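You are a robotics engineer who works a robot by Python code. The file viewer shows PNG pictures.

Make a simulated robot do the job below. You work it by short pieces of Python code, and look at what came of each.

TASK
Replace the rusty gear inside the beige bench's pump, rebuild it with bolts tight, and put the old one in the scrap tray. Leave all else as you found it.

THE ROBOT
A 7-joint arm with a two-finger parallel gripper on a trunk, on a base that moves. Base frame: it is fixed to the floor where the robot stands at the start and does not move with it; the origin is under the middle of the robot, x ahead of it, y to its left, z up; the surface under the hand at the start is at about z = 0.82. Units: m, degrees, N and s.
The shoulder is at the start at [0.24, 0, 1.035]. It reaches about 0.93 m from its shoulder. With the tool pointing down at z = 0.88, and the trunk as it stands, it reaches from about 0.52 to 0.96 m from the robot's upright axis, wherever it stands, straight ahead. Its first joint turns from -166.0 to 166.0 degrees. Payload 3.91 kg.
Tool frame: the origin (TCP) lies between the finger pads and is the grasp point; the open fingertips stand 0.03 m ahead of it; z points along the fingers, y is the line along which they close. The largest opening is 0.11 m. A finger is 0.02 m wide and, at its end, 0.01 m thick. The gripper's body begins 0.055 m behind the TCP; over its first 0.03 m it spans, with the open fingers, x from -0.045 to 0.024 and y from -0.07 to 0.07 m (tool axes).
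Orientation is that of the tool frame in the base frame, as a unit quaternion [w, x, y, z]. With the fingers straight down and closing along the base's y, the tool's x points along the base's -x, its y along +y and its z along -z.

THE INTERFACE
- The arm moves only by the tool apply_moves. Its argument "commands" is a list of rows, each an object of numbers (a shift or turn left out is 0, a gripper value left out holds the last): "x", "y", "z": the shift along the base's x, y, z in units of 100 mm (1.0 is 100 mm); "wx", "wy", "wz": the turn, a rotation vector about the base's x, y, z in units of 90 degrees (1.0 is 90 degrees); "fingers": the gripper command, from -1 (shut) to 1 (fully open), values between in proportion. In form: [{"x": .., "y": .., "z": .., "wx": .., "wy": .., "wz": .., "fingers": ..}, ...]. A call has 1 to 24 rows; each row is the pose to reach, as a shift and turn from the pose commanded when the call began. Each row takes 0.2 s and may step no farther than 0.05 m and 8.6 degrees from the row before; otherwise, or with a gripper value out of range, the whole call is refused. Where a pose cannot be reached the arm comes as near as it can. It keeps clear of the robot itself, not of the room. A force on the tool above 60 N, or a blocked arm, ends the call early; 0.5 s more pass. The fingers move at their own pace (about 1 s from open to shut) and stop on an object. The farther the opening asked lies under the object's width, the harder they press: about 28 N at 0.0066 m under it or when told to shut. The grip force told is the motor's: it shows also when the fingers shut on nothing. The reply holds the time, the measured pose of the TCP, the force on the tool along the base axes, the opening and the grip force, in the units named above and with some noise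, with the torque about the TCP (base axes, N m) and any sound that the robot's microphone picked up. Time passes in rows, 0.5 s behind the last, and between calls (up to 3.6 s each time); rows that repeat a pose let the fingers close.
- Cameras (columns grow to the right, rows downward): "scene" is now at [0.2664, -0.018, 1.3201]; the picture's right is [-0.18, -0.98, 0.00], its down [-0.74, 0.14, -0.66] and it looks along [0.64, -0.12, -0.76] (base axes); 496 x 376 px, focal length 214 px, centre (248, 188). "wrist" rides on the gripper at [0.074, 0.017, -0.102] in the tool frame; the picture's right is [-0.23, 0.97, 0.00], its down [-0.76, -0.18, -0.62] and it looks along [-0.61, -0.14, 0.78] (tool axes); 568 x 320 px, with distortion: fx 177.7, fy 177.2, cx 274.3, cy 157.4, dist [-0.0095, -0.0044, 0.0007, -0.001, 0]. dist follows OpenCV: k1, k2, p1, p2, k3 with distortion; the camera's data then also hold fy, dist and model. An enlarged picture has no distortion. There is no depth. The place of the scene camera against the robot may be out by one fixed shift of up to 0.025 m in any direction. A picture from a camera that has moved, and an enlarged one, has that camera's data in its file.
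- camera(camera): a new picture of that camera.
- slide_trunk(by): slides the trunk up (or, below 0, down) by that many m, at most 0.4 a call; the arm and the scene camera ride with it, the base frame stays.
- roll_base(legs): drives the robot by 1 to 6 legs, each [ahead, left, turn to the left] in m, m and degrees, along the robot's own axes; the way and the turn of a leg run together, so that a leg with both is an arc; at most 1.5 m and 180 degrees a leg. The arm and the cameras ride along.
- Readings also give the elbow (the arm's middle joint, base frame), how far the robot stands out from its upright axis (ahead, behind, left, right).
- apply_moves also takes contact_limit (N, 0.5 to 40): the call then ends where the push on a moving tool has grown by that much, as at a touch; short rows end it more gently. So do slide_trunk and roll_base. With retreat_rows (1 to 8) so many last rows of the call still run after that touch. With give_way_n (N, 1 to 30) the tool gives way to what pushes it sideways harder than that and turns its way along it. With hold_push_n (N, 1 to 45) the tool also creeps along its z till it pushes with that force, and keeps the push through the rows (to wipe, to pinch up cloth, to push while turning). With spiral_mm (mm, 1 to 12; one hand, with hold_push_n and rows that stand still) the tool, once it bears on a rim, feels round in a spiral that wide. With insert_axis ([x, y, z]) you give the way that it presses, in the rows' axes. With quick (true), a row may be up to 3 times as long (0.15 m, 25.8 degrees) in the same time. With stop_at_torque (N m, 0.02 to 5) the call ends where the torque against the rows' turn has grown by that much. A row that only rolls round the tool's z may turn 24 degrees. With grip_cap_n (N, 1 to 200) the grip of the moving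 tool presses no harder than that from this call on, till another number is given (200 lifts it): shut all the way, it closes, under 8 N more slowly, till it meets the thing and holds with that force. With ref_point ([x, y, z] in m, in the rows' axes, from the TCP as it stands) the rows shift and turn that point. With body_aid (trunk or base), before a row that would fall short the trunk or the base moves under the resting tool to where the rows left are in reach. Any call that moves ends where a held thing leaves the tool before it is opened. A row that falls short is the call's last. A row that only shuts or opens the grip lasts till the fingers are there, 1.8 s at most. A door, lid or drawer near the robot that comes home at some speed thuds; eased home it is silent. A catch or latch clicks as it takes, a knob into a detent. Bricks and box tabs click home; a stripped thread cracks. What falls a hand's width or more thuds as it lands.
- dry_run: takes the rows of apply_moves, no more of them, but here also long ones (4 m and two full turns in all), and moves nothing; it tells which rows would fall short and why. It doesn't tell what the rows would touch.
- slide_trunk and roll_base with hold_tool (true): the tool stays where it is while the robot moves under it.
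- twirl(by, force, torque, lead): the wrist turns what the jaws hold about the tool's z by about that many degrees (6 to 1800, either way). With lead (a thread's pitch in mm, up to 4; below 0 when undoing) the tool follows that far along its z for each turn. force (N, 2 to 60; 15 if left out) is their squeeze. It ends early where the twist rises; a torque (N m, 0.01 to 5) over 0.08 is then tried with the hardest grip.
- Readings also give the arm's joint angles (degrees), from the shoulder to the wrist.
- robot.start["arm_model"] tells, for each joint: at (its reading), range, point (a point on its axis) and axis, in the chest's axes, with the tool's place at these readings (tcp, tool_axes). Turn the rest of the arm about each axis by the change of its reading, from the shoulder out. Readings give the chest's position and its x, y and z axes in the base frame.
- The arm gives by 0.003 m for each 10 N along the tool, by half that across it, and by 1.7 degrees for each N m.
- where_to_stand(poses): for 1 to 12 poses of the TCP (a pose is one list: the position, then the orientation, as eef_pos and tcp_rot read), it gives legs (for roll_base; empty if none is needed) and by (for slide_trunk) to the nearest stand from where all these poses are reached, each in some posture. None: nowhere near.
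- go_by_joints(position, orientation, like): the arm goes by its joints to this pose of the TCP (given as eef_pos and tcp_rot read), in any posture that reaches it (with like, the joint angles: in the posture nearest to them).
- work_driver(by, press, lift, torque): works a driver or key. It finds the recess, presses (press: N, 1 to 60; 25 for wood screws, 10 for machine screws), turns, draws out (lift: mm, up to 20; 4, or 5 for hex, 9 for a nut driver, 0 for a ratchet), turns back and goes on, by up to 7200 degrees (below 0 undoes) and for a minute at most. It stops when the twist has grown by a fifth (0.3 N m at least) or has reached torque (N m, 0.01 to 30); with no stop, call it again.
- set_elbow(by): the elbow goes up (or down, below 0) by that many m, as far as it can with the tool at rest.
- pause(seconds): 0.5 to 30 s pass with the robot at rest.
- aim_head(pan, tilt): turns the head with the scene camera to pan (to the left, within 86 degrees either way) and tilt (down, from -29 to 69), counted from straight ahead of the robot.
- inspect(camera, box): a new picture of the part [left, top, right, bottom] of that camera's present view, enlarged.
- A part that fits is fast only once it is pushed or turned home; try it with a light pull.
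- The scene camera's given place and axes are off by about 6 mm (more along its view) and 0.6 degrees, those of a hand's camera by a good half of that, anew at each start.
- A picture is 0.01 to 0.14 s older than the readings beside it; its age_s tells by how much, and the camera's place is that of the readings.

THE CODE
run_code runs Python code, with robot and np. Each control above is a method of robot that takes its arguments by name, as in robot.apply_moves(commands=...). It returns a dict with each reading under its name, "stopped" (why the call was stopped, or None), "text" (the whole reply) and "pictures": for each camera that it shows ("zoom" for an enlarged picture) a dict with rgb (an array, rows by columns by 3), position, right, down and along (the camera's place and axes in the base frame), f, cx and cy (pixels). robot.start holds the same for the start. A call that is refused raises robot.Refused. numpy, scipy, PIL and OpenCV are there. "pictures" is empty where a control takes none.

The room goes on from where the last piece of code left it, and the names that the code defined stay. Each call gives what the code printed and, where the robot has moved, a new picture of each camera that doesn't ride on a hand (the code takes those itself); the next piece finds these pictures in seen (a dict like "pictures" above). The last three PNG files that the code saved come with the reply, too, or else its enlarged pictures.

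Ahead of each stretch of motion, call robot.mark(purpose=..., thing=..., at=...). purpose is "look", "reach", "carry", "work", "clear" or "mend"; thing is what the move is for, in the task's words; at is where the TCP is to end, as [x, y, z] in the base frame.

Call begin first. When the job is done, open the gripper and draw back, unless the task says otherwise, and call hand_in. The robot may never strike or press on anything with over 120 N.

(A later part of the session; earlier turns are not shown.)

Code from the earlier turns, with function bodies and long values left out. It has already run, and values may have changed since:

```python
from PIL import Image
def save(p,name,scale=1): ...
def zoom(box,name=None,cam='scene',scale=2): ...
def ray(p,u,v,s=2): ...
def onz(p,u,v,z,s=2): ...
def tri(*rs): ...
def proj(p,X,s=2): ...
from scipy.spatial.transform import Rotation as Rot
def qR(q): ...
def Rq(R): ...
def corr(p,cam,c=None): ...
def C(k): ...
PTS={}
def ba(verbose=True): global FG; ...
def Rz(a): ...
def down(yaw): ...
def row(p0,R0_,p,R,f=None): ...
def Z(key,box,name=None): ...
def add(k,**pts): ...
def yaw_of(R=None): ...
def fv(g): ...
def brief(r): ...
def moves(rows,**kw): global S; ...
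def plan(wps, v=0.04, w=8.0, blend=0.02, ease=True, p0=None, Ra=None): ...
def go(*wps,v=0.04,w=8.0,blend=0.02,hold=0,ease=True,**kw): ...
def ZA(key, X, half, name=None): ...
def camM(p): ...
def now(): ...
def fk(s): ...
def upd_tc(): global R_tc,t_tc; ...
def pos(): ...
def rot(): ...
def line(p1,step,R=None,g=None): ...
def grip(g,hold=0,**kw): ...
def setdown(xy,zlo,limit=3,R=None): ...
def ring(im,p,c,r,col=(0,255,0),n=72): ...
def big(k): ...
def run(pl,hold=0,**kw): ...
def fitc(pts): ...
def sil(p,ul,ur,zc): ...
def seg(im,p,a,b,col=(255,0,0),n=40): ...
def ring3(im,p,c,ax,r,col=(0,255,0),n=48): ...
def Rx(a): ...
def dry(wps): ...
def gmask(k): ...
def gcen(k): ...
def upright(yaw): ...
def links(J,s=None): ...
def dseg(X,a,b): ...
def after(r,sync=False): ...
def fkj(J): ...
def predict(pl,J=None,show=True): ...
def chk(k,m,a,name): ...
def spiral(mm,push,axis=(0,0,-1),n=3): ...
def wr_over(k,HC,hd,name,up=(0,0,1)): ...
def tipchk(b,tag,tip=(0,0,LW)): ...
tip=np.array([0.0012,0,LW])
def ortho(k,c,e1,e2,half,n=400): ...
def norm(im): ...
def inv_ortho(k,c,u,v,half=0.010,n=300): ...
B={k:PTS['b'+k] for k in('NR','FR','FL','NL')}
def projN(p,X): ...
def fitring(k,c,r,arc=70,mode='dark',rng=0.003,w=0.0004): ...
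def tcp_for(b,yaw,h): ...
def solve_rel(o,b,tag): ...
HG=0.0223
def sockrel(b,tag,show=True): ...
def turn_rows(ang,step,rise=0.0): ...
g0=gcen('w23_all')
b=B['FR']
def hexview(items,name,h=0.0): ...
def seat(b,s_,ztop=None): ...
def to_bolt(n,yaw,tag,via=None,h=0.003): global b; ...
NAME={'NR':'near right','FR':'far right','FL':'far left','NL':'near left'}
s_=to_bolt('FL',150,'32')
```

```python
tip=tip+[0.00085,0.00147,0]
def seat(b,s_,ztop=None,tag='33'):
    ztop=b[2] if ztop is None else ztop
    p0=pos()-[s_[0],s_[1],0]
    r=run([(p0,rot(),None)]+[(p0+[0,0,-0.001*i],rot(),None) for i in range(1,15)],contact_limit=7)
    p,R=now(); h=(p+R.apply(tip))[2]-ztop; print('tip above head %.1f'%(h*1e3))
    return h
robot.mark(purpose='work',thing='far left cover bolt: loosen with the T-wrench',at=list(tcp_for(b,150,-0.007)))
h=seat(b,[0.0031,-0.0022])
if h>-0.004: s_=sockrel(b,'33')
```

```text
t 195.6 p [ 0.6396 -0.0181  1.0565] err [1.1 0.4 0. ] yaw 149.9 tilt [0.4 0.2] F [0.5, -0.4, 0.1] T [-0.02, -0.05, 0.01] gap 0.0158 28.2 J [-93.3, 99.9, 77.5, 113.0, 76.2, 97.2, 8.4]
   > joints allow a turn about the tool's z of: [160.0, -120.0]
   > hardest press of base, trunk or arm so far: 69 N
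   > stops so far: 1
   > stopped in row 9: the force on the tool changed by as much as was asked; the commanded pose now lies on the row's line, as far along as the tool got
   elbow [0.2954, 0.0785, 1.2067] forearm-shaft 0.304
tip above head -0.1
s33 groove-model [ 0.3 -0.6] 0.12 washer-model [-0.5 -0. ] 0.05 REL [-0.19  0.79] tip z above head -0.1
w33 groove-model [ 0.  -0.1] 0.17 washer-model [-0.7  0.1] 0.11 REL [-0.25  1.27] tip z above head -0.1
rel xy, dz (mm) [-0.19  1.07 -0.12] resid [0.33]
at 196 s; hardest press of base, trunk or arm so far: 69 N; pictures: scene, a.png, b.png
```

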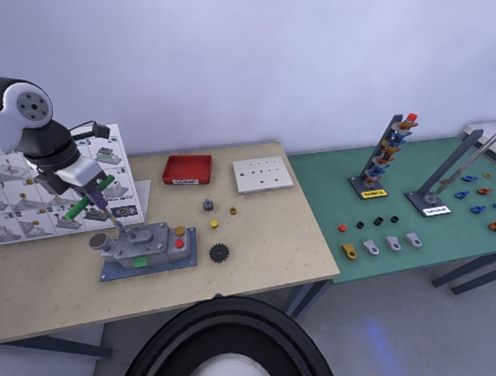

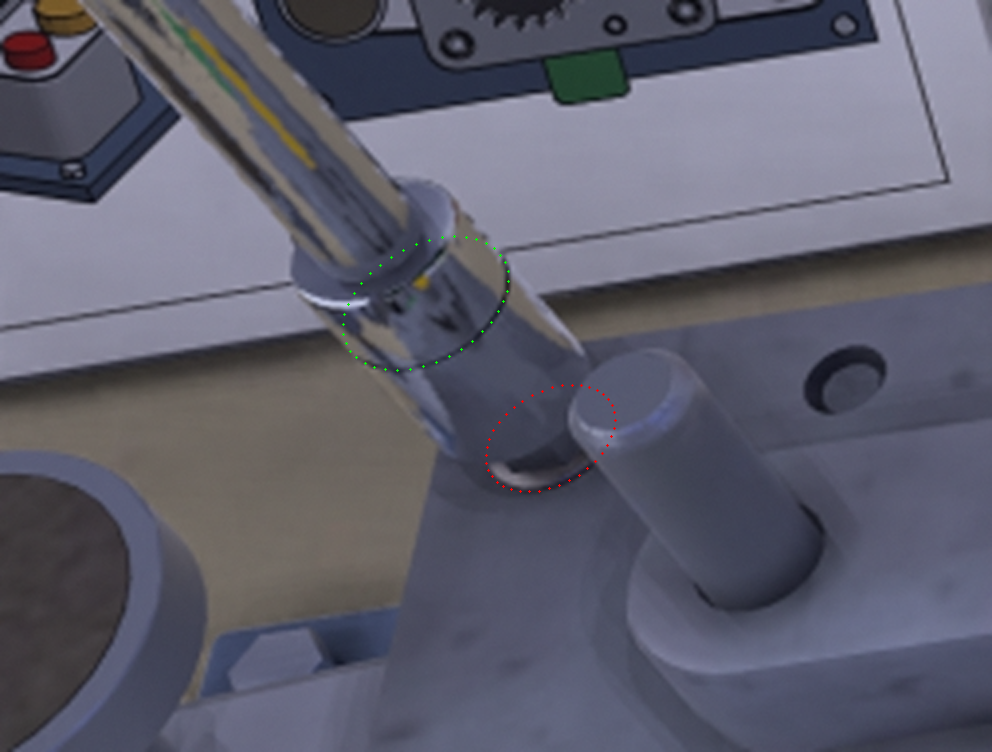

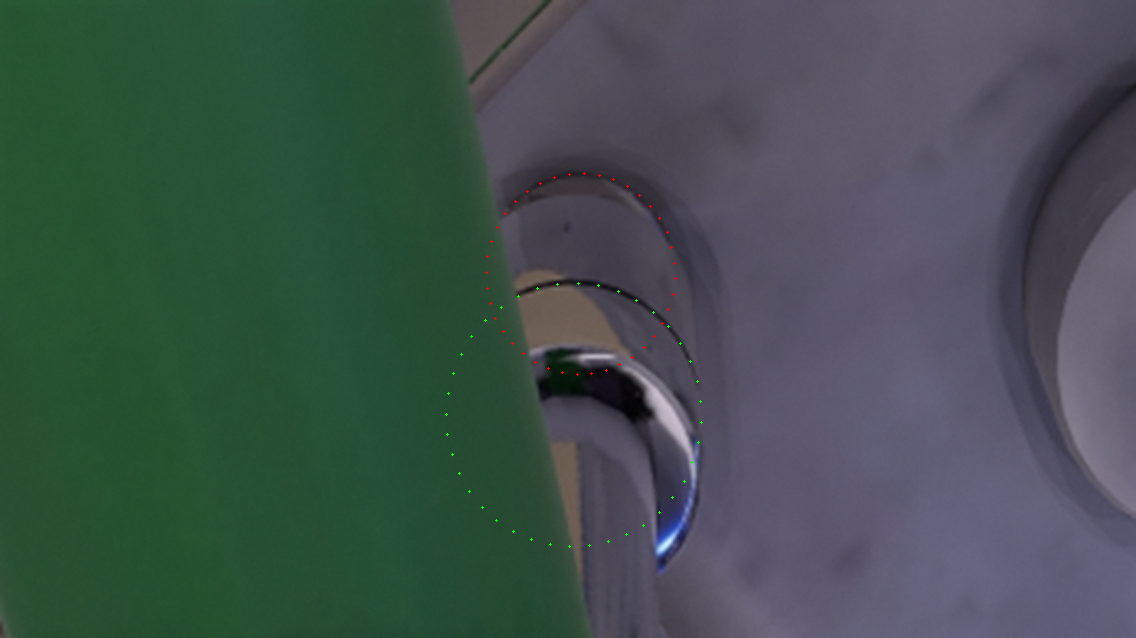

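```python
def tiph(ztop):
    p,R=now(); h=(p+R.apply(tip))[2]-ztop; print('tip above head %.1f'%(h*1e3)); return h
def slide_in(s_,push=3,over=0.0006,n=5,hold=6):
    d=-np.array([s_[0],s_[1],0]); d=d*(1+over/max(np.linalg.norm(d),1e-4)); p0=pos()
    return run([(p0+d*(i+1)/n,rot(),None) for i in range(n)],hold=hold,hold_push_n=push)
slide_in(s_); h=tiph(b[2])
if h>-0.004: s_=sockrel(b,'33')
```

```text
t 198.0 p [ 0.6393 -0.0196  1.0551] err [0. 0. 0.] yaw 150.0 tilt [0.4 0.6] F [2.3, 0.5, 0.4] T [0.19, -0.05, 0.02] gap 0.0158 28.0 J [-93.2, 100.1, 77.5, 113.3, 76.3, 97.2, 8.0]
   > mean force: [0.44, 0.94, 1.39]
   > joints allow a turn about the tool's z of: [160.0, -120.0]
   > hardest press of base, trunk or arm so far: 69 N
   > stops so far: 1
   elbow [0.2959, 0.078, 1.2088] forearm-shaft 0.304
tip above head -1.6
s33 groove-model [ 1.6 -0. ] 0.13 washer-model [-0.4  0.1] 0.05 REL [0.63 0.85] tip z above head -1.6
w33 groove-model [0.1 0.1] 0.17 washer-model [-0.6  0.2] 0.09 REL [-0.69  0.85] tip z above head -1.6
rel xy, dz (mm) [-0.34  0.38  1.24] resid [0.33]
at 198 s; hardest press of base, trunk or arm so far: 69 N; pictures: scene, a.png, b.png
```

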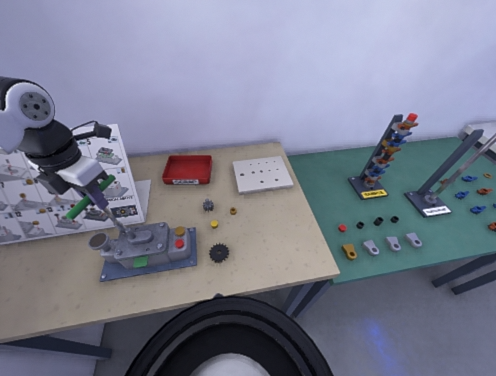

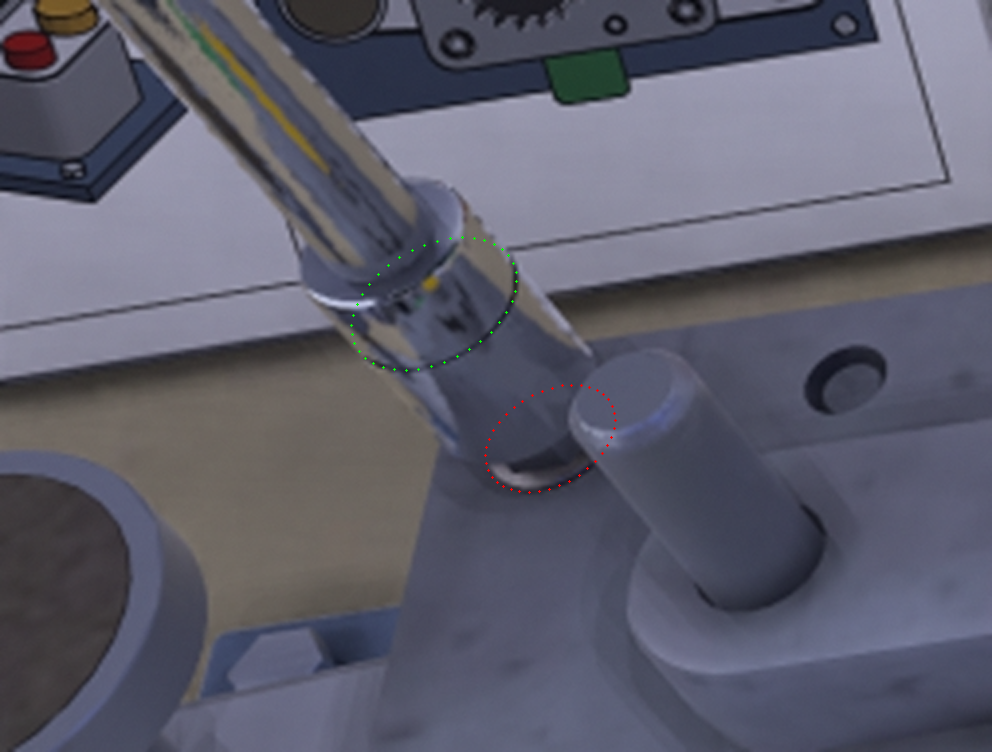

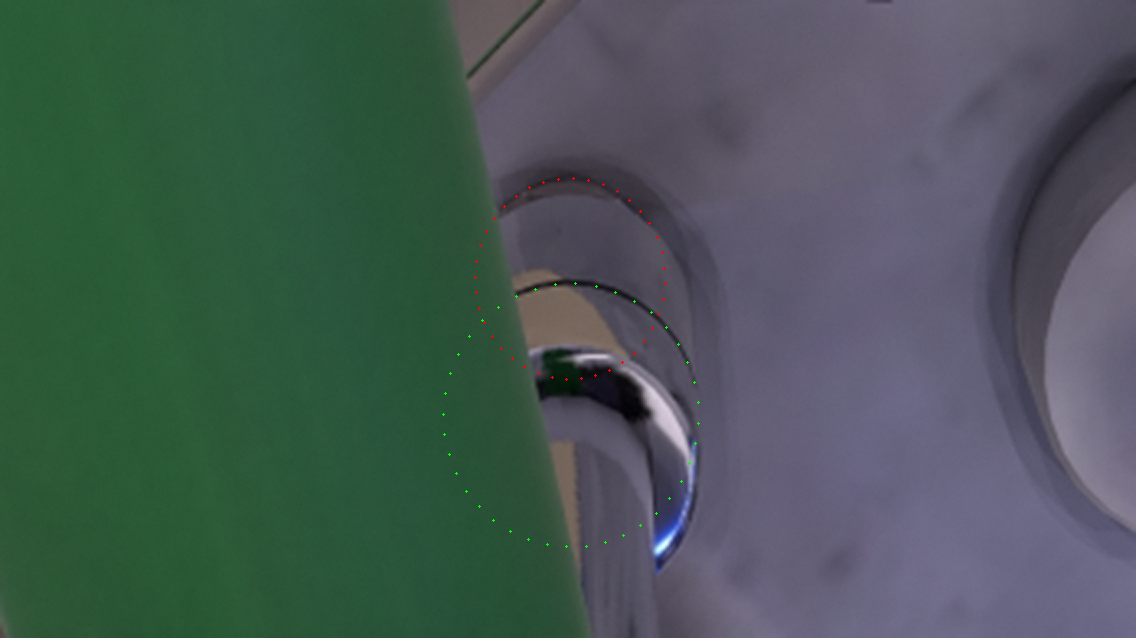

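```python
spiral(1.5,4); h=tiph(b[2])
if h<-0.004:
    r=run(turn_rows(66,4),stop_at_torque=0.6)
    s_=to_bolt('NL',150,'34')
else: s_=sockrel(b,'33')
```

```text
t 202.0 p [ 0.6398 -0.0203  1.049 ] err [0. 0. 0.] yaw 149.9 tilt [-0.4  0.1] F [0.4, -0.7, 0.5] T [0.0, -0.02, -0.01] gap 0.0158 28.4 J [-92.6, 99.7, 78.5, 112.9, 76.4, 97.1, 8.0]
   > mean force: [0.15, 0.59, 1.32]
   > joints allow a turn about the tool's z of: [160.0, -120.0]
   > the tool went since the first touch: [0.0014, -0.0006, -0.0072]
   > hardest press of base, trunk or arm so far: 69 N
   > stops so far: 1
   > stopped in row 3: it sank and bears again, or is held from two sides; the commanded pose is now the measured one
   elbow [0.2969, 0.0804, 1.2062] forearm-shaft 0.297
tip above head -7.7
t 205.9 p [ 0.6383 -0.0221  1.0501] err [1.  0.2 1.1] yaw -144.2 tilt [ 0.4 -0.2] F [2.0, -1.0, 0.5] T [-0.05, -0.16, -0.01] gap 0.0158 27.9 J [-94.6, 106.0, 82.1, 113.9, 72.1, 90.2, -56.1]
   > joints allow a turn about the tool's z of: [230.0, -60.0]
   > hardest press of base, trunk or arm so far: 69 N
   > stops so far: 1
   elbow [0.2893, 0.0698, 1.2407] forearm-shaft 0.301
pred J [-102.   98.   74.  122.   74.   99.    8.] min shaft 0.307 sheet 0.266 elbow z 1.199
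t 208.8 p [ 0.5801 -0.0198  1.0591] err [ 0.6 -1.1 -0.8] yaw 150.2 tilt [0.1 0.2] F [1.2, 0.6, -1.3] T [0.0, 0.02, 0.01] gap 0.0158 28.1 J [-103.1, 100.8, 75.2, 121.9, 73.2, 96.4, 8.8]
   > joints allow a turn about the tool's z of: [160.0, -80.0]
   > hardest press of base, trunk or arm so far: 69 N
   > stops so far: 1
   elbow [0.2318, 0.0752, 1.2087] forearm-shaft 0.311
s34 groove-model [1.1 0.3] 0.16 washer-model [-0.  -0.4] 0.16 REL [2.04 0.15] tip z above head 2.2
w34 groove-model [0.8 0. ] 0.17 washer-model [ 1.3 -0.5] 0.03 REL [ 0.33 -0.03] tip z above head 2.2
rel xy, dz (mm) [ 0.85 -0.64  1.85] resid [0.37]
at 209 s; hardest press of base, trunk or arm so far: 69 N; pictures: scene, a.png, b.png
```

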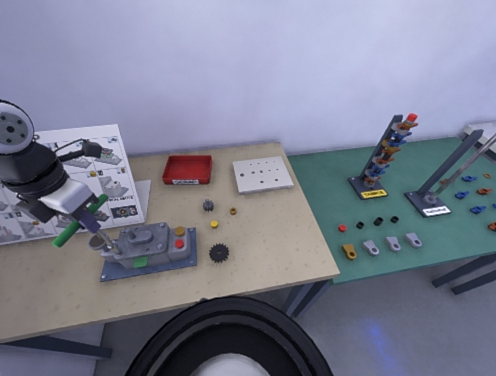

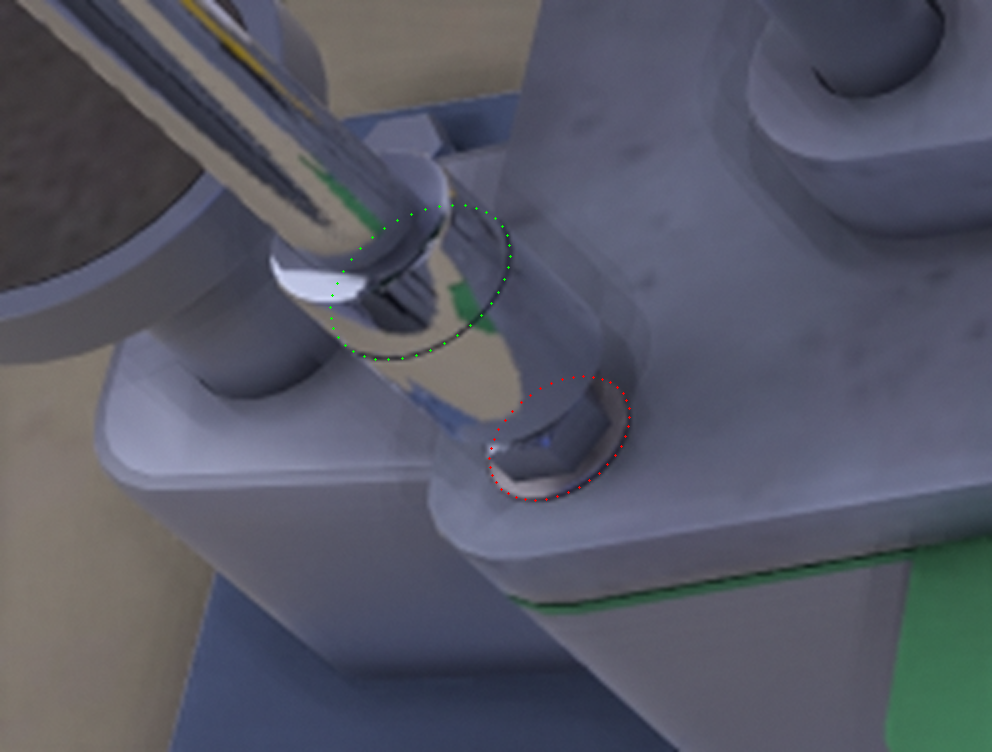

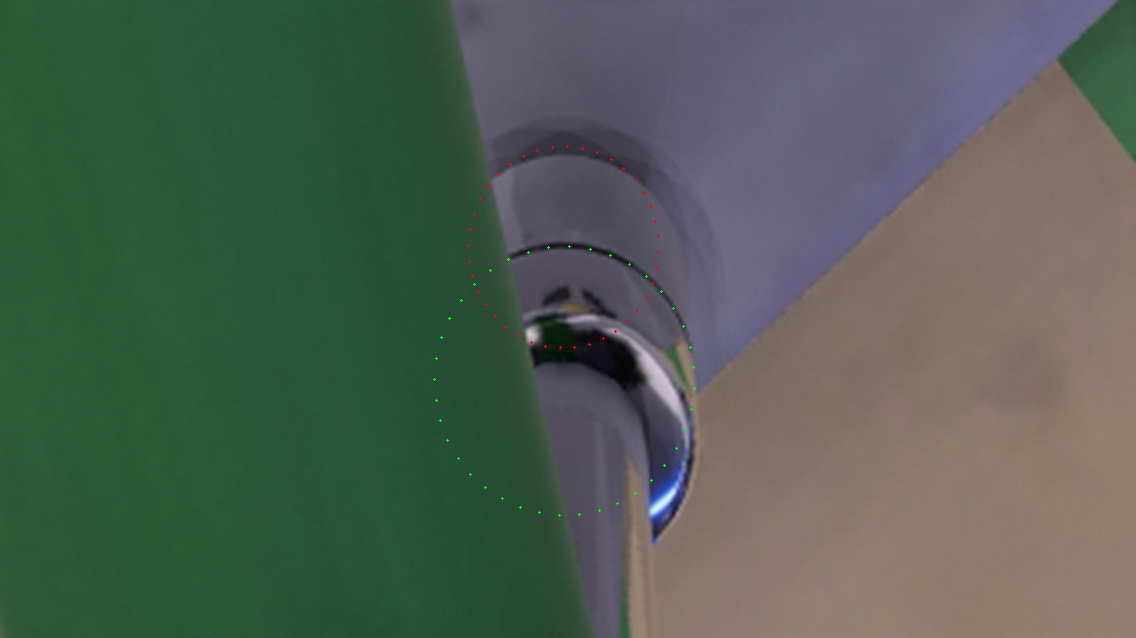

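```python
robot.mark(purpose='work',thing='near left cover bolt: loosen with the T-wrench',at=list(tcp_for(b,150,-0.007)))
h=seat(b,[0.0014,-0.0003])
if h>-0.004: spiral(1.5,4); h=tiph(b[2])
if h<-0.004:
    r=run(turn_rows(12,1.5),stop_at_torque=0.23)
    r=run(turn_rows(54,5),stop_at_torque=0.6)
else: s_=sockrel(b,'35')
```

```text
t 211.3 p [ 0.5782 -0.0188  1.0553] err [ 0.2 -0.4  0. ] yaw 150.1 tilt [0.3 0.2] F [0.2, 0.5, 0.2] T [0.01, -0.01, -0.06] gap 0.0158 27.7 J [-103.3, 100.6, 75.6, 122.2, 73.6, 96.2, 8.8]
   > joints allow a turn about the tool's z of: [160.0, -90.0]
   > hardest press of base, trunk or arm so far: 69 N
   > stops so far: 1
   > stopped in row 10: the force on the tool changed by as much as was asked; the commanded pose now lies on the row's line, as far along as the tool got
   elbow [0.2315, 0.0767, 1.2126] forearm-shaft 0.308
tip above head -1.5
t 220.2 p [ 0.58   -0.0185  1.0493] err [0. 0. 0.] yaw 150.1 tilt [-0.2  0.3] F [-0.1, -0.5, 0.9] T [0.01, 0.03, -0.01] gap 0.0158 28.6 J [-102.9, 100.4, 76.7, 122.2, 74.3, 95.9, 8.9]
   > mean force: [-0.19, -0.09, 1.97]
   > joints allow a turn about the tool's z of: [160.0, -90.0]
   > the tool went since the first touch: [0.0011, -0.0001, -0.0073]
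   > hardest press of base, trunk or arm so far: 69 N
   > stops so far: 1
   > stopped in row 3: it sank and bears again, or is held from two sides; the commanded pose is now the measured one
   elbow [0.2346, 0.0771, 1.209] forearm-shaft 0.300
tip above head -7.5
t 222.5 p [ 0.5781 -0.0186  1.0488] err [-0.9 -0.5 -0.5] yaw 161.7 tilt [-0.1  0.2] F [-1.1, -1.2, 0.3] T [0.06, -0.02, -0.12] gap 0.0158 27.4 J [-103.6, 101.5, 77.2, 122.4, 73.5, 94.6, -2.3]
   > joints allow a turn about the tool's z of: [170.0, -80.0]
   > hardest press of base, trunk or arm so far: 69 N
   > stops so far: 1
   elbow [0.2319, 0.0748, 1.2176] forearm-shaft 0.301
t 225.1 p [ 0.5782 -0.02    1.0485] err [ 0.2  0.1 -0.8] yaw -144.3 tilt [-0.4 -0.2] F [-1.0, -0.7, -0.6] T [-0.03, 0.18, -0.04] gap 0.0158 27.8 J [-104.6, 108.3, 80.7, 122.3, 69.3, 88.2, -54.4]
   > joints allow a turn about the tool's z of: [230.0, -30.0]
   > hardest press of base, trunk or arm so far: 69 N
   > stops so far: 1
   elbow [0.228, 0.0632, 1.2565] forearm-shaft 0.300
at 225 s; hardest press of base, trunk or arm so far: 69 N; pictures: scene
```

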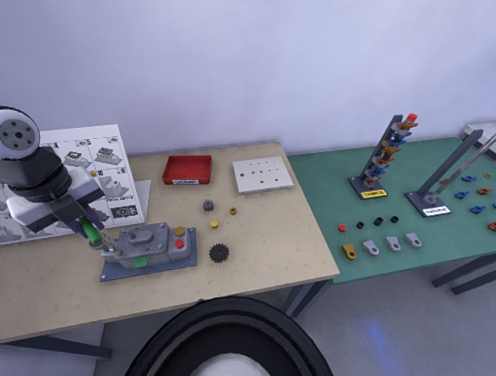

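```python
tip=tip+[0.0007,-0.0004,0]
HB=np.array([0.8608,-0.3743,0.8392])
robot.mark(purpose='carry',thing='T-wrench: park it in the rack',at=list(tcp_for(HB,200,-0.015)))
up=pos()+[0,0,0.018]
pl=plan([(up,)],v=0.01,ease=False)+plan([([0.577,-0.06,1.085],),([0.60,-0.16,1.085],down(205)),(tcp_for(HB,200,0.05)+[-0.015,0.012,0],down(200)),(tcp_for(HB,200,0.02),),(tcp_for(HB,200,0.006),)],p0=up,blend=0.03); predict(pl); run(pl,hold=1)
def holerel(tag):
    p,R=now(); d=R.apply([0,0,1]); M=p+R.apply(tip); out={}
    for k,h,nm in(('s'+tag,21,'a.png'),('w'+tag,30,'b.png')):
        ZA(k,HB+[0,0,0.006],h); gv,s1=fitring(k,M-d*HG,0.0083,65); ws,s2=fitring(k,HB,0.0085,55,mode='hole',rng=0.003)
        rel=(gv+d*HG-ws)[:2]; out[k[0]]=rel; print(k,'groove-model',((gv-(M-d*HG))[:2]*1e3).round(1),'%.2f'%s1,'hole-model',((ws-HB)[:2]*1e3).round(1),'%.2f'%s2,'REL',(rel*1e3).round(2),'tip z above %.1f'%((M[2]-HB[2])*1e3))
        im=big(k); ring(im,C(k),gv,0.0083,n=40); ring(im,C(k),ws,0.0085,(255,0,0),40); Image.fromarray(im).save(nm)
    return solve_rel(out,HB,tag)
s_=holerel('36')
```

```text
pred J [-31. 107. 101.  82.  72.  82. -69.] min shaft 0.285 sheet 0.252 elbow z 1.234
t 229.0 p [ 0.8568 -0.3749  0.9896] err [-1.  -0.7 -0.1] yaw -159.9 tilt [ 0.  -0.1] F [0.3, -0.3, -1.2] T [0.01, -0.03, 0.01] gap 0.0158 28.1 J [-31.3, 102.6, 95.7, 82.7, 76.6, 86.0, -70.3]
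   > joints allow a turn about the tool's z of: [240.0, -110.0]
   > hardest press of base, trunk or arm so far: 69 N
   > stops so far: 1
   elbow [0.5986, -0.1203, 1.207] forearm-shaft 0.261
s36 groove-model [-0.9 -2.1] 0.03 hole-model [-0.6  0.4] 0.25 REL [-1.27 -3.29] tip z above 5.9
w36 groove-model [-1.  -0.7] 0.17 hole-model [-1.   1.2] 0.17 REL [-1.   -2.75] tip z above 5.9
rel xy, dz (mm) [-1.07 -3.04 -0.17] resid [0.4]
at 229 s; hardest press of base, trunk or arm so far: 69 N; pictures: scene, a.png, b.png
```

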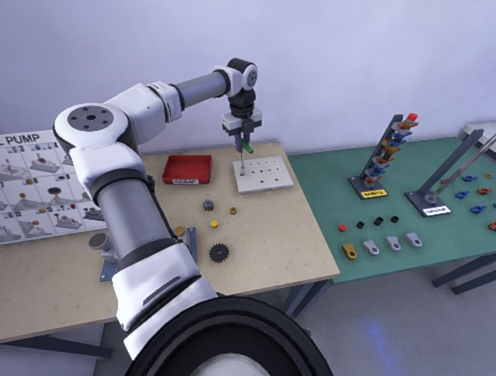

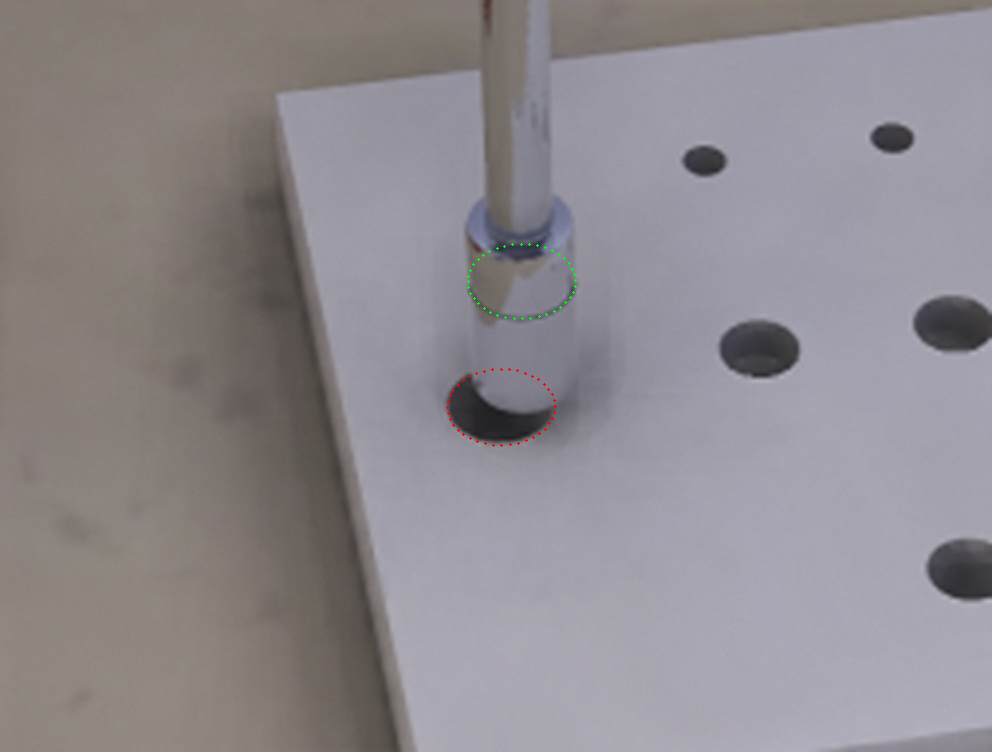

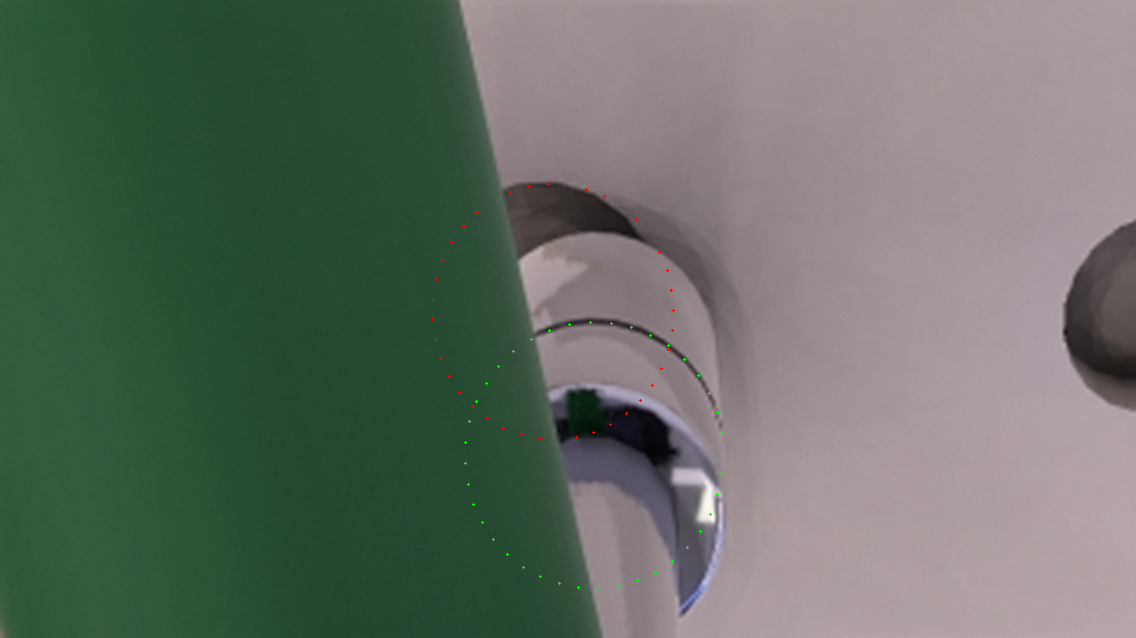

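```python
p0=pos()+[0.0012,0.003,-0.002]
run([(p0,rot(),None)]+[(p0+[0,0,-0.0012*i],rot(),None) for i in range(1,21)],contact_limit=5)
h=tiph(HB[2])
if h>-0.012: spiral(2,4); h=tiph(HB[2])
ZA('s37',HB+[0,0,0.01],25,'a.png');
```

```text
t 231.1 p [ 0.8587 -0.3713  0.9834] err [-0.3 -0.1  0. ] yaw -159.9 tilt [-0.  -0.2] F [-1.5, 0.3, -0.6] T [0.04, -0.01, 0.01] gap 0.0158 28.1 J [-31.6, 102.2, 96.1, 82.5, 77.0, 85.6, -69.8]
   > joints allow a turn about the tool's z of: [240.0, -110.0]
   > hardest press of base, trunk or arm so far: 69 N
   > stops so far: 1
   > stopped in row 8: the force on the tool changed by as much as was asked; the commanded pose now lies on the row's line, as far along as the tool got
   elbow [0.5988, -0.12, 1.2061] forearm-shaft 0.258
tip above head -0.3
t 248.1 p [ 0.8607 -0.3706  0.9829] err [0. 0. 0.] yaw -161.1 tilt [-0.7 -0. ] F [-1.2, -0.6, 2.4] T [-0.01, 0.21, 0.01] gap 0.0158 28.5 J [-30.9, 102.2, 96.6, 81.1, 76.3, 85.9, -67.7]
   > mean force: [-0.03, -0.17, 2.41]
   > joints allow a turn about the tool's z of: [240.0, -110.0]
   > the tool went since the first touch: [0.0028, 0.0007, -0.0004]
   > hardest press of base, trunk or arm so far: 69 N
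   > stops so far: 1
   elbow [0.6004, -0.1228, 1.207] forearm-shaft 0.259
tip above head -0.8
at 248 s; hardest press of base, trunk or arm so far: 69 N; pictures: scene, a.png
```

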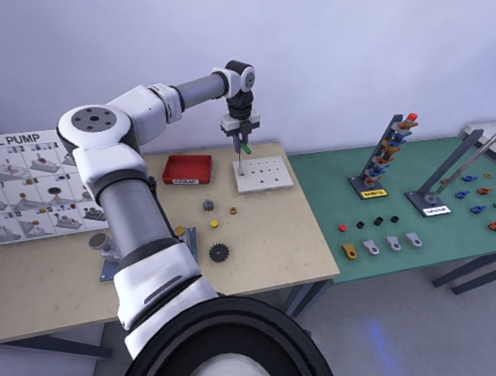

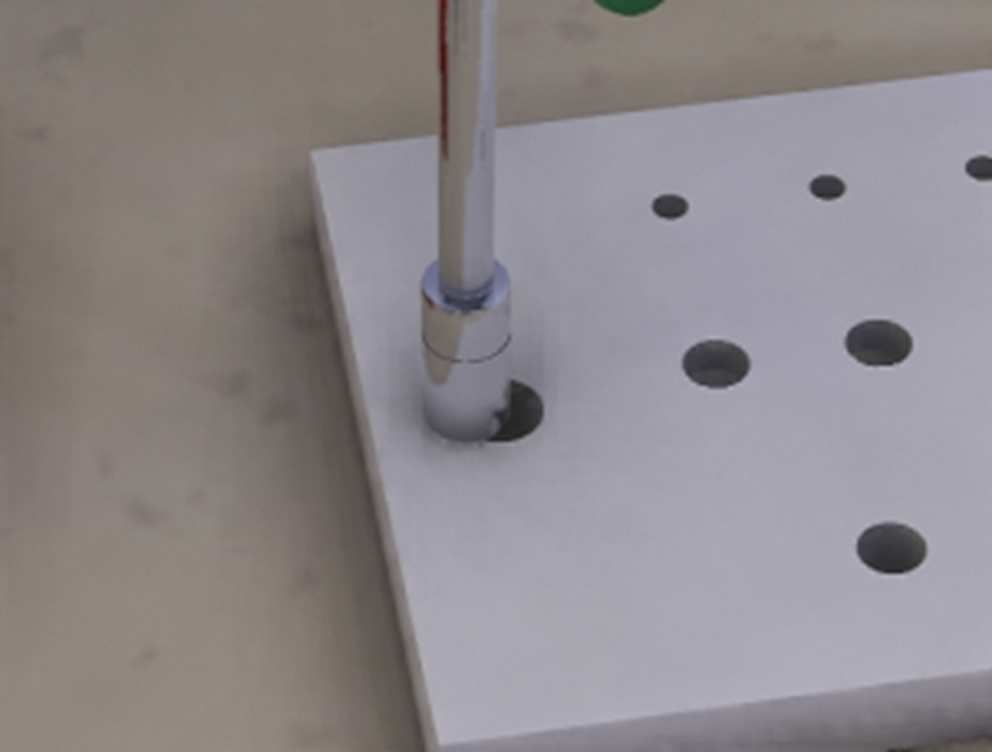

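```python
robot.mark(purpose='mend',thing='T-wrench: line the socket up with the rack hole again',at=list(tcp_for(HB,200,-0.015)))
go((pos()+[0,-0.003,0.003],),v=0.003,hold=1)
p,R=now(); ZA('w38',HB+[0,0,0.01],36,'c.png'); d=R.apply([0,0,1]); M=p+R.apply(tip)
gv,sc=fitring('w38',M-d*HG,0.0083,65,rng=0.009); dt=R.inv().apply(gv-(M-d*HG)); print(dt,sc)
Z('w38_all',[0,0,568,320]); print(g0,gcen('w38_all'))
tip_old=tip.copy(); tip=tip+[dt[0],dt[1],0]; print(tip)
s_=holerel('38')
```

```text
t 249.0 p [ 0.8615 -0.373   0.9843] err [ 0.9  0.6 -1.7] yaw -160.1 tilt [-0.2 -0.2] F [-0.4, 0.9, -0.9] T [0.0, 0.01, -0.03] gap 0.0158 28.4 J [-31.0, 102.4, 96.5, 81.5, 76.5, 85.6, -69.1]
   > joints allow a turn about the tool's z of: [240.0, -110.0]
   > hardest press of base, trunk or arm so far: 69 N
   > stops so far: 1
   elbow [0.5999, -0.1237, 1.2117] forearm-shaft 0.260
[-0.0012 -0.0043 -0.    ] 0.0898450440571393
(np.float64(251.27), np.float64(111.9), np.int64(2568)) (np.float64(251.12), np.float64(109.61), np.int64(2334))
[ 0.0015 -0.0032  0.1445]
s38 groove-model [1.1 0.1] 0.04 hole-model [-0.2  0.1] 0.23 REL [1.98 4.34] tip z above 0.6
w38 groove-model [0.1 0. ] 0.09 hole-model [0.8 3.2] 0.12 REL [-0.03  1.19] tip z above 0.6
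rel xy, dz (mm) [0.51 2.9  1.31] resid [2.34]
at 249 s; hardest press of base, trunk or arm so far: 69 N; pictures: scene, c.png, a.png, b.png
```

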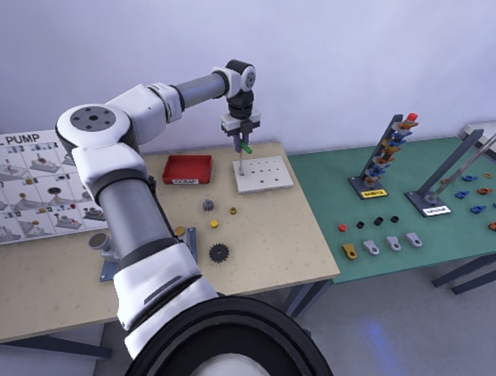

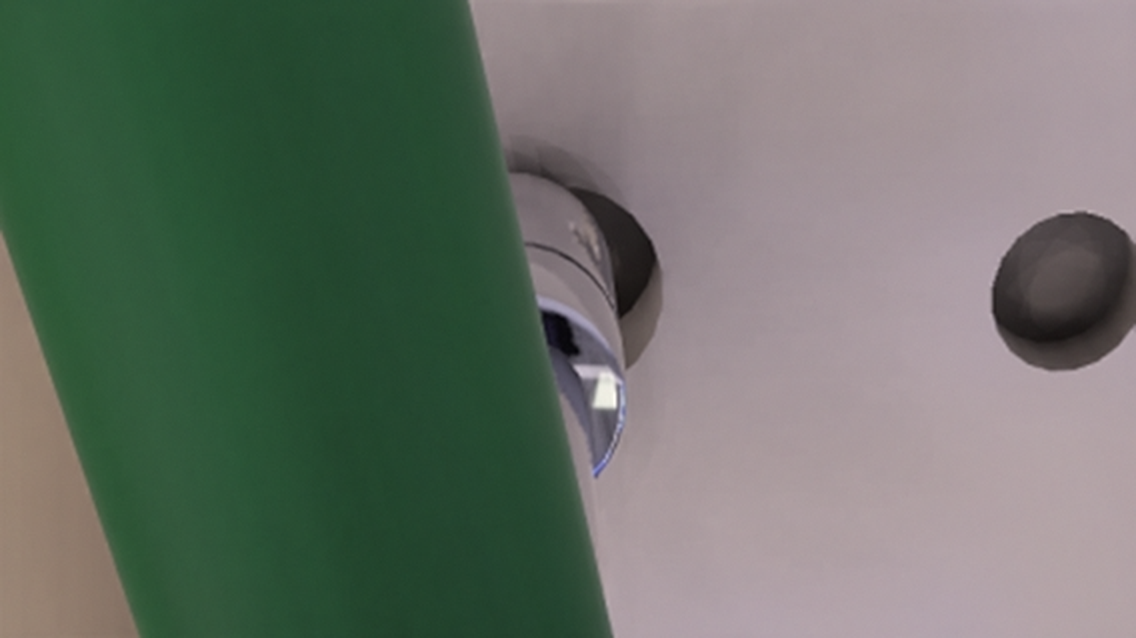

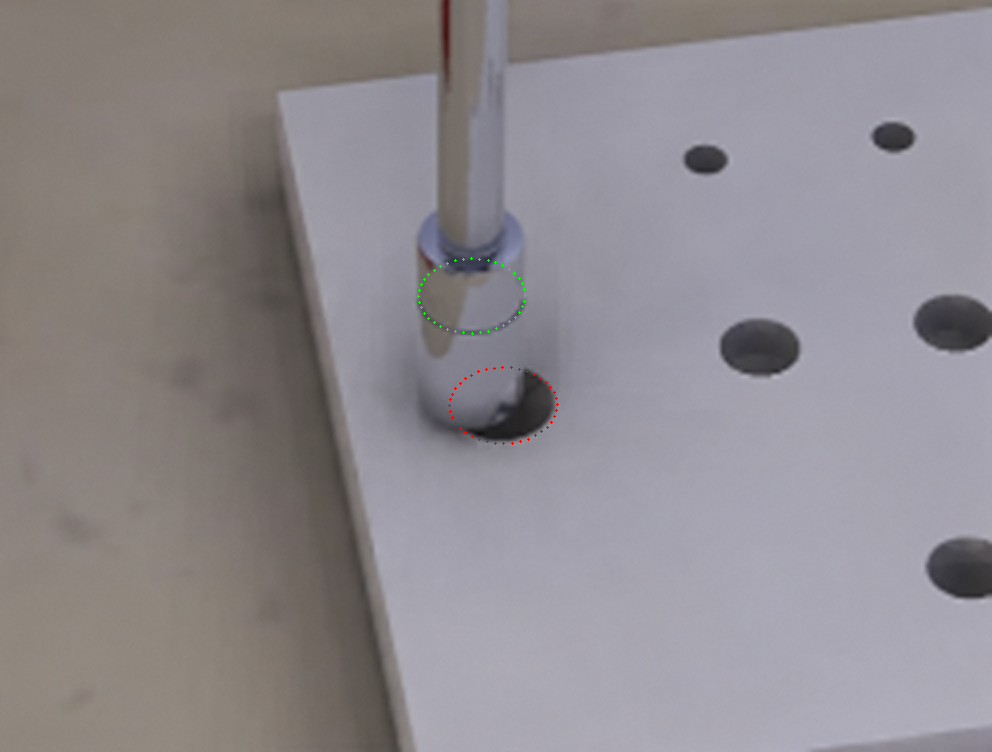

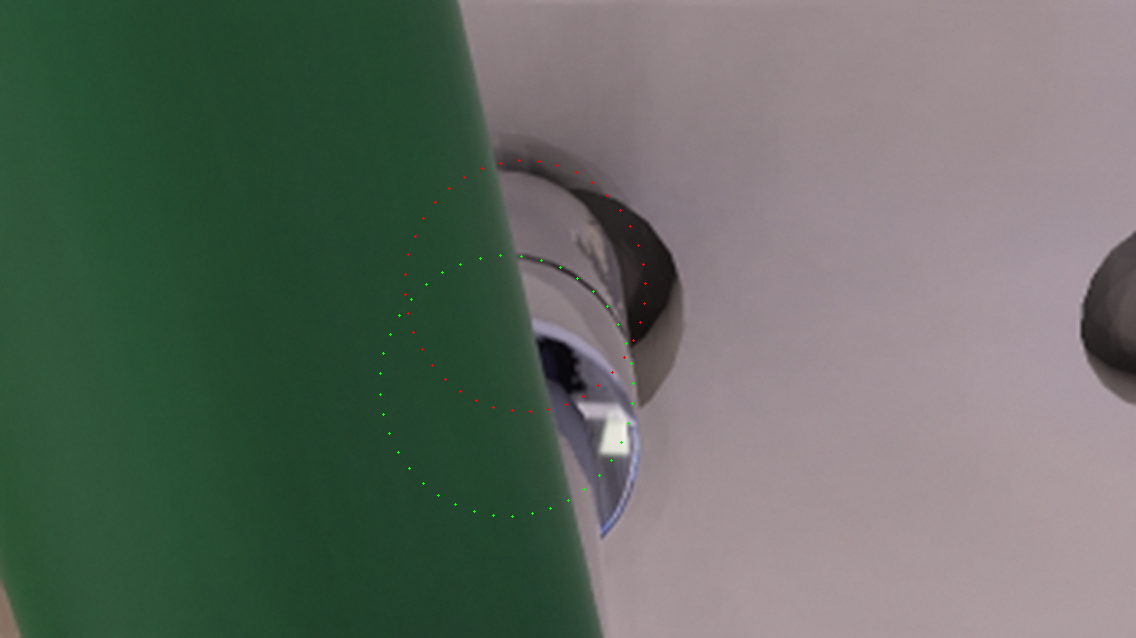

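```python
hw=onz(C('w38'),557,312,HB[2]); print('hole by wrist',hw,'tip',now()[0]+now()[1].apply(tip))
def plumb(yaw):
    a=tip-np.array([0.0012,0,0]); a/=np.linalg.norm(a); R=down(yaw); c=np.cross(R.apply(a),[0,0,-1]); return Rot.from_rotvec(c)*R
Rw=plumb(200); Mc=pos()+rot().apply(tip)+[-0.0009,-0.0042,0]
run(line(Mc-Rw.apply(tip),0.003,Rw),hold=1)
def holerel(tag):
    p,R=now(); a=tip-np.array([0.0012,0,0]); d=R.apply(a/np.linalg.norm(a)); M=p+R.apply(tip); out={}
    for k,h,nm in(('s'+tag,21,'a.png'),('w'+tag,40,'b.png')):
        ZA(k,HB+[0,-0.012,0.006],h); gv,s1=fitring(k,M-d*HG,0.0083,65); m1=HB+[0.0036,-0.0423,0]; ws,s2=fitring(k,m1,0.0063,180,mode='hole',rng=0.003,w=0.00025); ws=ws-m1+HB
        rel=(gv+d*HG-ws)[:2]; out[k[0]]=rel; print(k,'groove-model',((gv-(M-d*HG))[:2]*1e3).round(1),'%.2f'%s1,'hole-model',((ws-HB)[:2]*1e3).round(1),'%.2f'%s2,'REL',(rel*1e3).round(2),'tip z above %.1f'%((M[2]-HB[2])*1e3))
        im=big(k); ring(im,C(k),gv,0.0083,n=40); ring(im,C(k),gv+d*HG,0.0083,(0,255,255),n=40); ring(im,C(k),ws,0.0085,(255,0,0),40); ring(im,C(k),ws-HB+m1,0.0063,(255,0,0),40); Image.fromarray(im).save(nm)
    return solve_rel(out,HB,tag)
s_=holerel('39'); print(PTS['m1']-PTS['big'])
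```

```text
hole by wrist [ 0.8603 -0.3736  0.8392] tip [ 0.8615 -0.3699  0.8398]
t 249.7 p [ 0.8573 -0.3753  0.984 ] err [ 0.1 -0.4 -2. ] yaw -158.9 tilt [ 1.  -1.1] F [0.0, -0.5, -1.3] T [-0.02, -0.04, -0.01] gap 0.0158 27.9 J [-32.0, 102.5, 96.1, 83.5, 76.9, 84.0, -71.4]
   > joints allow a turn about the tool's z of: [240.0, -110.0]
   > hardest press of base, trunk or arm so far: 69 N
   > stops so far: 1
   elbow [0.5982, -0.1207, 1.2083] forearm-shaft 0.260
s39 groove-model [ 1.6 -0.3] 0.03 hole-model [ 1.7 -0.4] 0.24 REL [-0.77 -0.16] tip z above 0.3
w39 groove-model [-0.2  0.3] 0.10 hole-model [0.3 0.1] 0.25 REL [-1.22 -0.07] tip z above 0.3
rel xy, dz (mm) [-1.12 -0.07  0.35] resid [0.04]
[ 0.003  -0.0421  0.0018]
at 250 s; hardest press of base, trunk or arm so far: 69 N; pictures: scene, a.png, b.png
```

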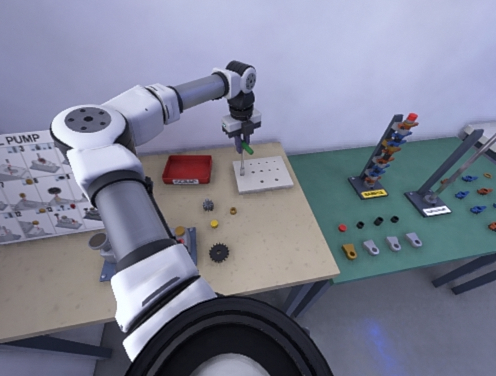

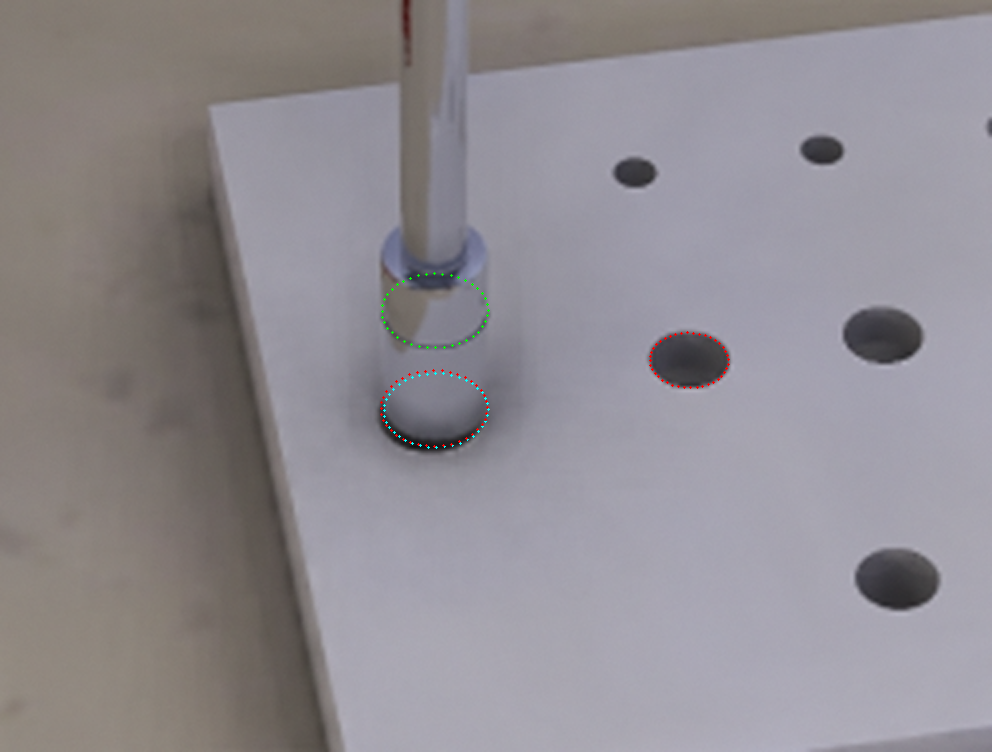

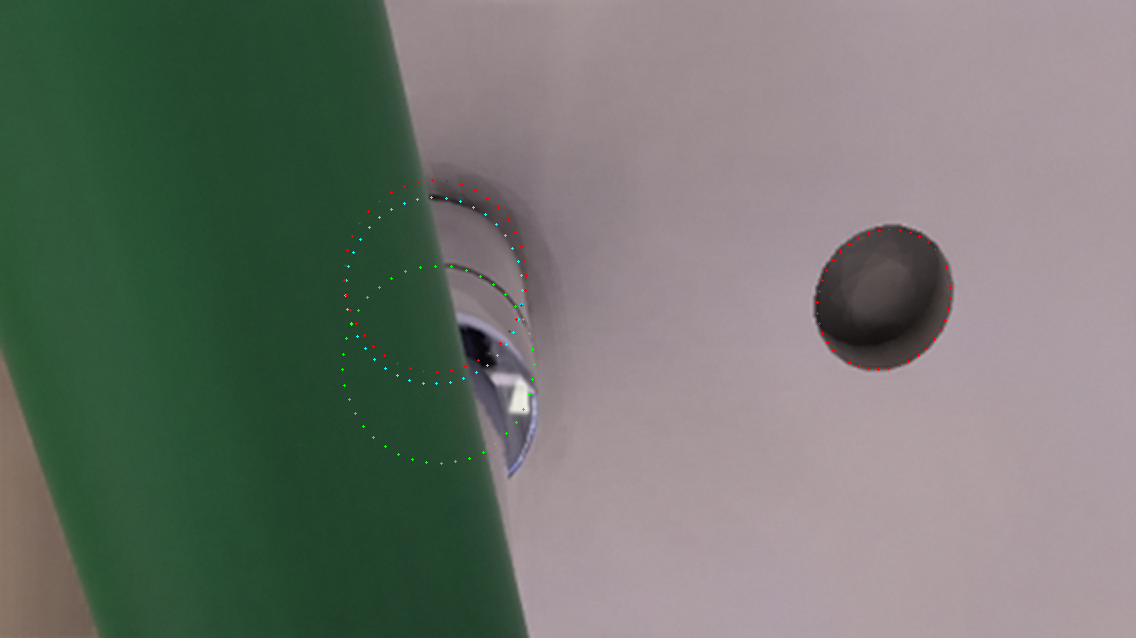

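```python
p0=pos()+[0,0.0002,0]
run([(p0+[0,0,-0.001*i],rot(),None) for i in range(1,21)],contact_limit=7)
h=tiph(HB[2])
import inspect as _i
def holerel(tag):
    p,R=now(); a=tip-np.array([0.0012,0,0]); d=R.apply(a/np.linalg.norm(a)); M=p+R.apply(tip); out={}
    for k,h,nm in(('s'+tag,21,'a.png'),('w'+tag,40,'b.png')):
        ZA(k,HB+[0,-0.012,0.006],h); gv,s1=fitring(k,M-d*HG,0.0083,65); m1=HB+[0.0048,-0.0424,0]; ws,s2=fitring(k,m1,0.0065,180,mode='hole',rng=0.003,w=0.0002); ws=ws-m1+HB
        rel=(gv+d*HG-ws)[:2]; out[k[0]]=rel; print(k,'groove-model',((gv-(M-d*HG))[:2]*1e3).round(1),'%.2f'%s1,'hole-model',((ws-HB)[:2]*1e3).round(1),'%.2f'%s2,'REL',(rel*1e3).round(2),'tip z above %.1f'%((M[2]-HB[2])*1e3))
        im=big(k); ring(im,C(k),gv,0.0083,n=24); ring(im,C(k),ws,0.0085,(255,0,0),24); ring(im,C(k),ws-HB+m1,0.0065,(255,0,0),40); Image.fromarray(im).save(nm)
    return solve_rel(out,HB,tag)
s_=holerel('40')
```

```text
t 251.5 p [ 0.8577 -0.3765  0.9829] err [ 0.5 -1.9 -0. ] yaw -158.9 tilt [ 1.  -1.1] F [0.9, -0.2, -0.4] T [0.0, -0.04, 0.01] gap 0.0158 28.2 J [-32.0, 102.4, 96.2, 83.5, 77.0, 83.9, -71.4]
   > joints allow a turn about the tool's z of: [240.0, -110.0]
   > hardest press of base, trunk or arm so far: 69 N
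   > stops so far: 1
   > stopped in row 6: the force on the tool changed by as much as was asked; the commanded pose now lies on the row's line, as far along as the tool got
   elbow [0.5961, -0.1172, 1.2065] forearm-shaft 0.259
tip above head -0.8
s40 groove-model [0.6 1. ] 0.03 hole-model [ 0.4 -0.4] 0.23 REL [-0.07 -0.1 ] tip z above -0.8
w40 groove-model [-0.2  0.3] 0.10 hole-model [-0.7 -1.2] 0.25 REL [0.23 0.05] tip z above -0.8
rel xy, dz (mm) [ 0.16 -0.05 -0.22] resid [0.12]
at 252 s; hardest press of base, trunk or arm so far: 69 N; pictures: scene, a.png, b.png
```

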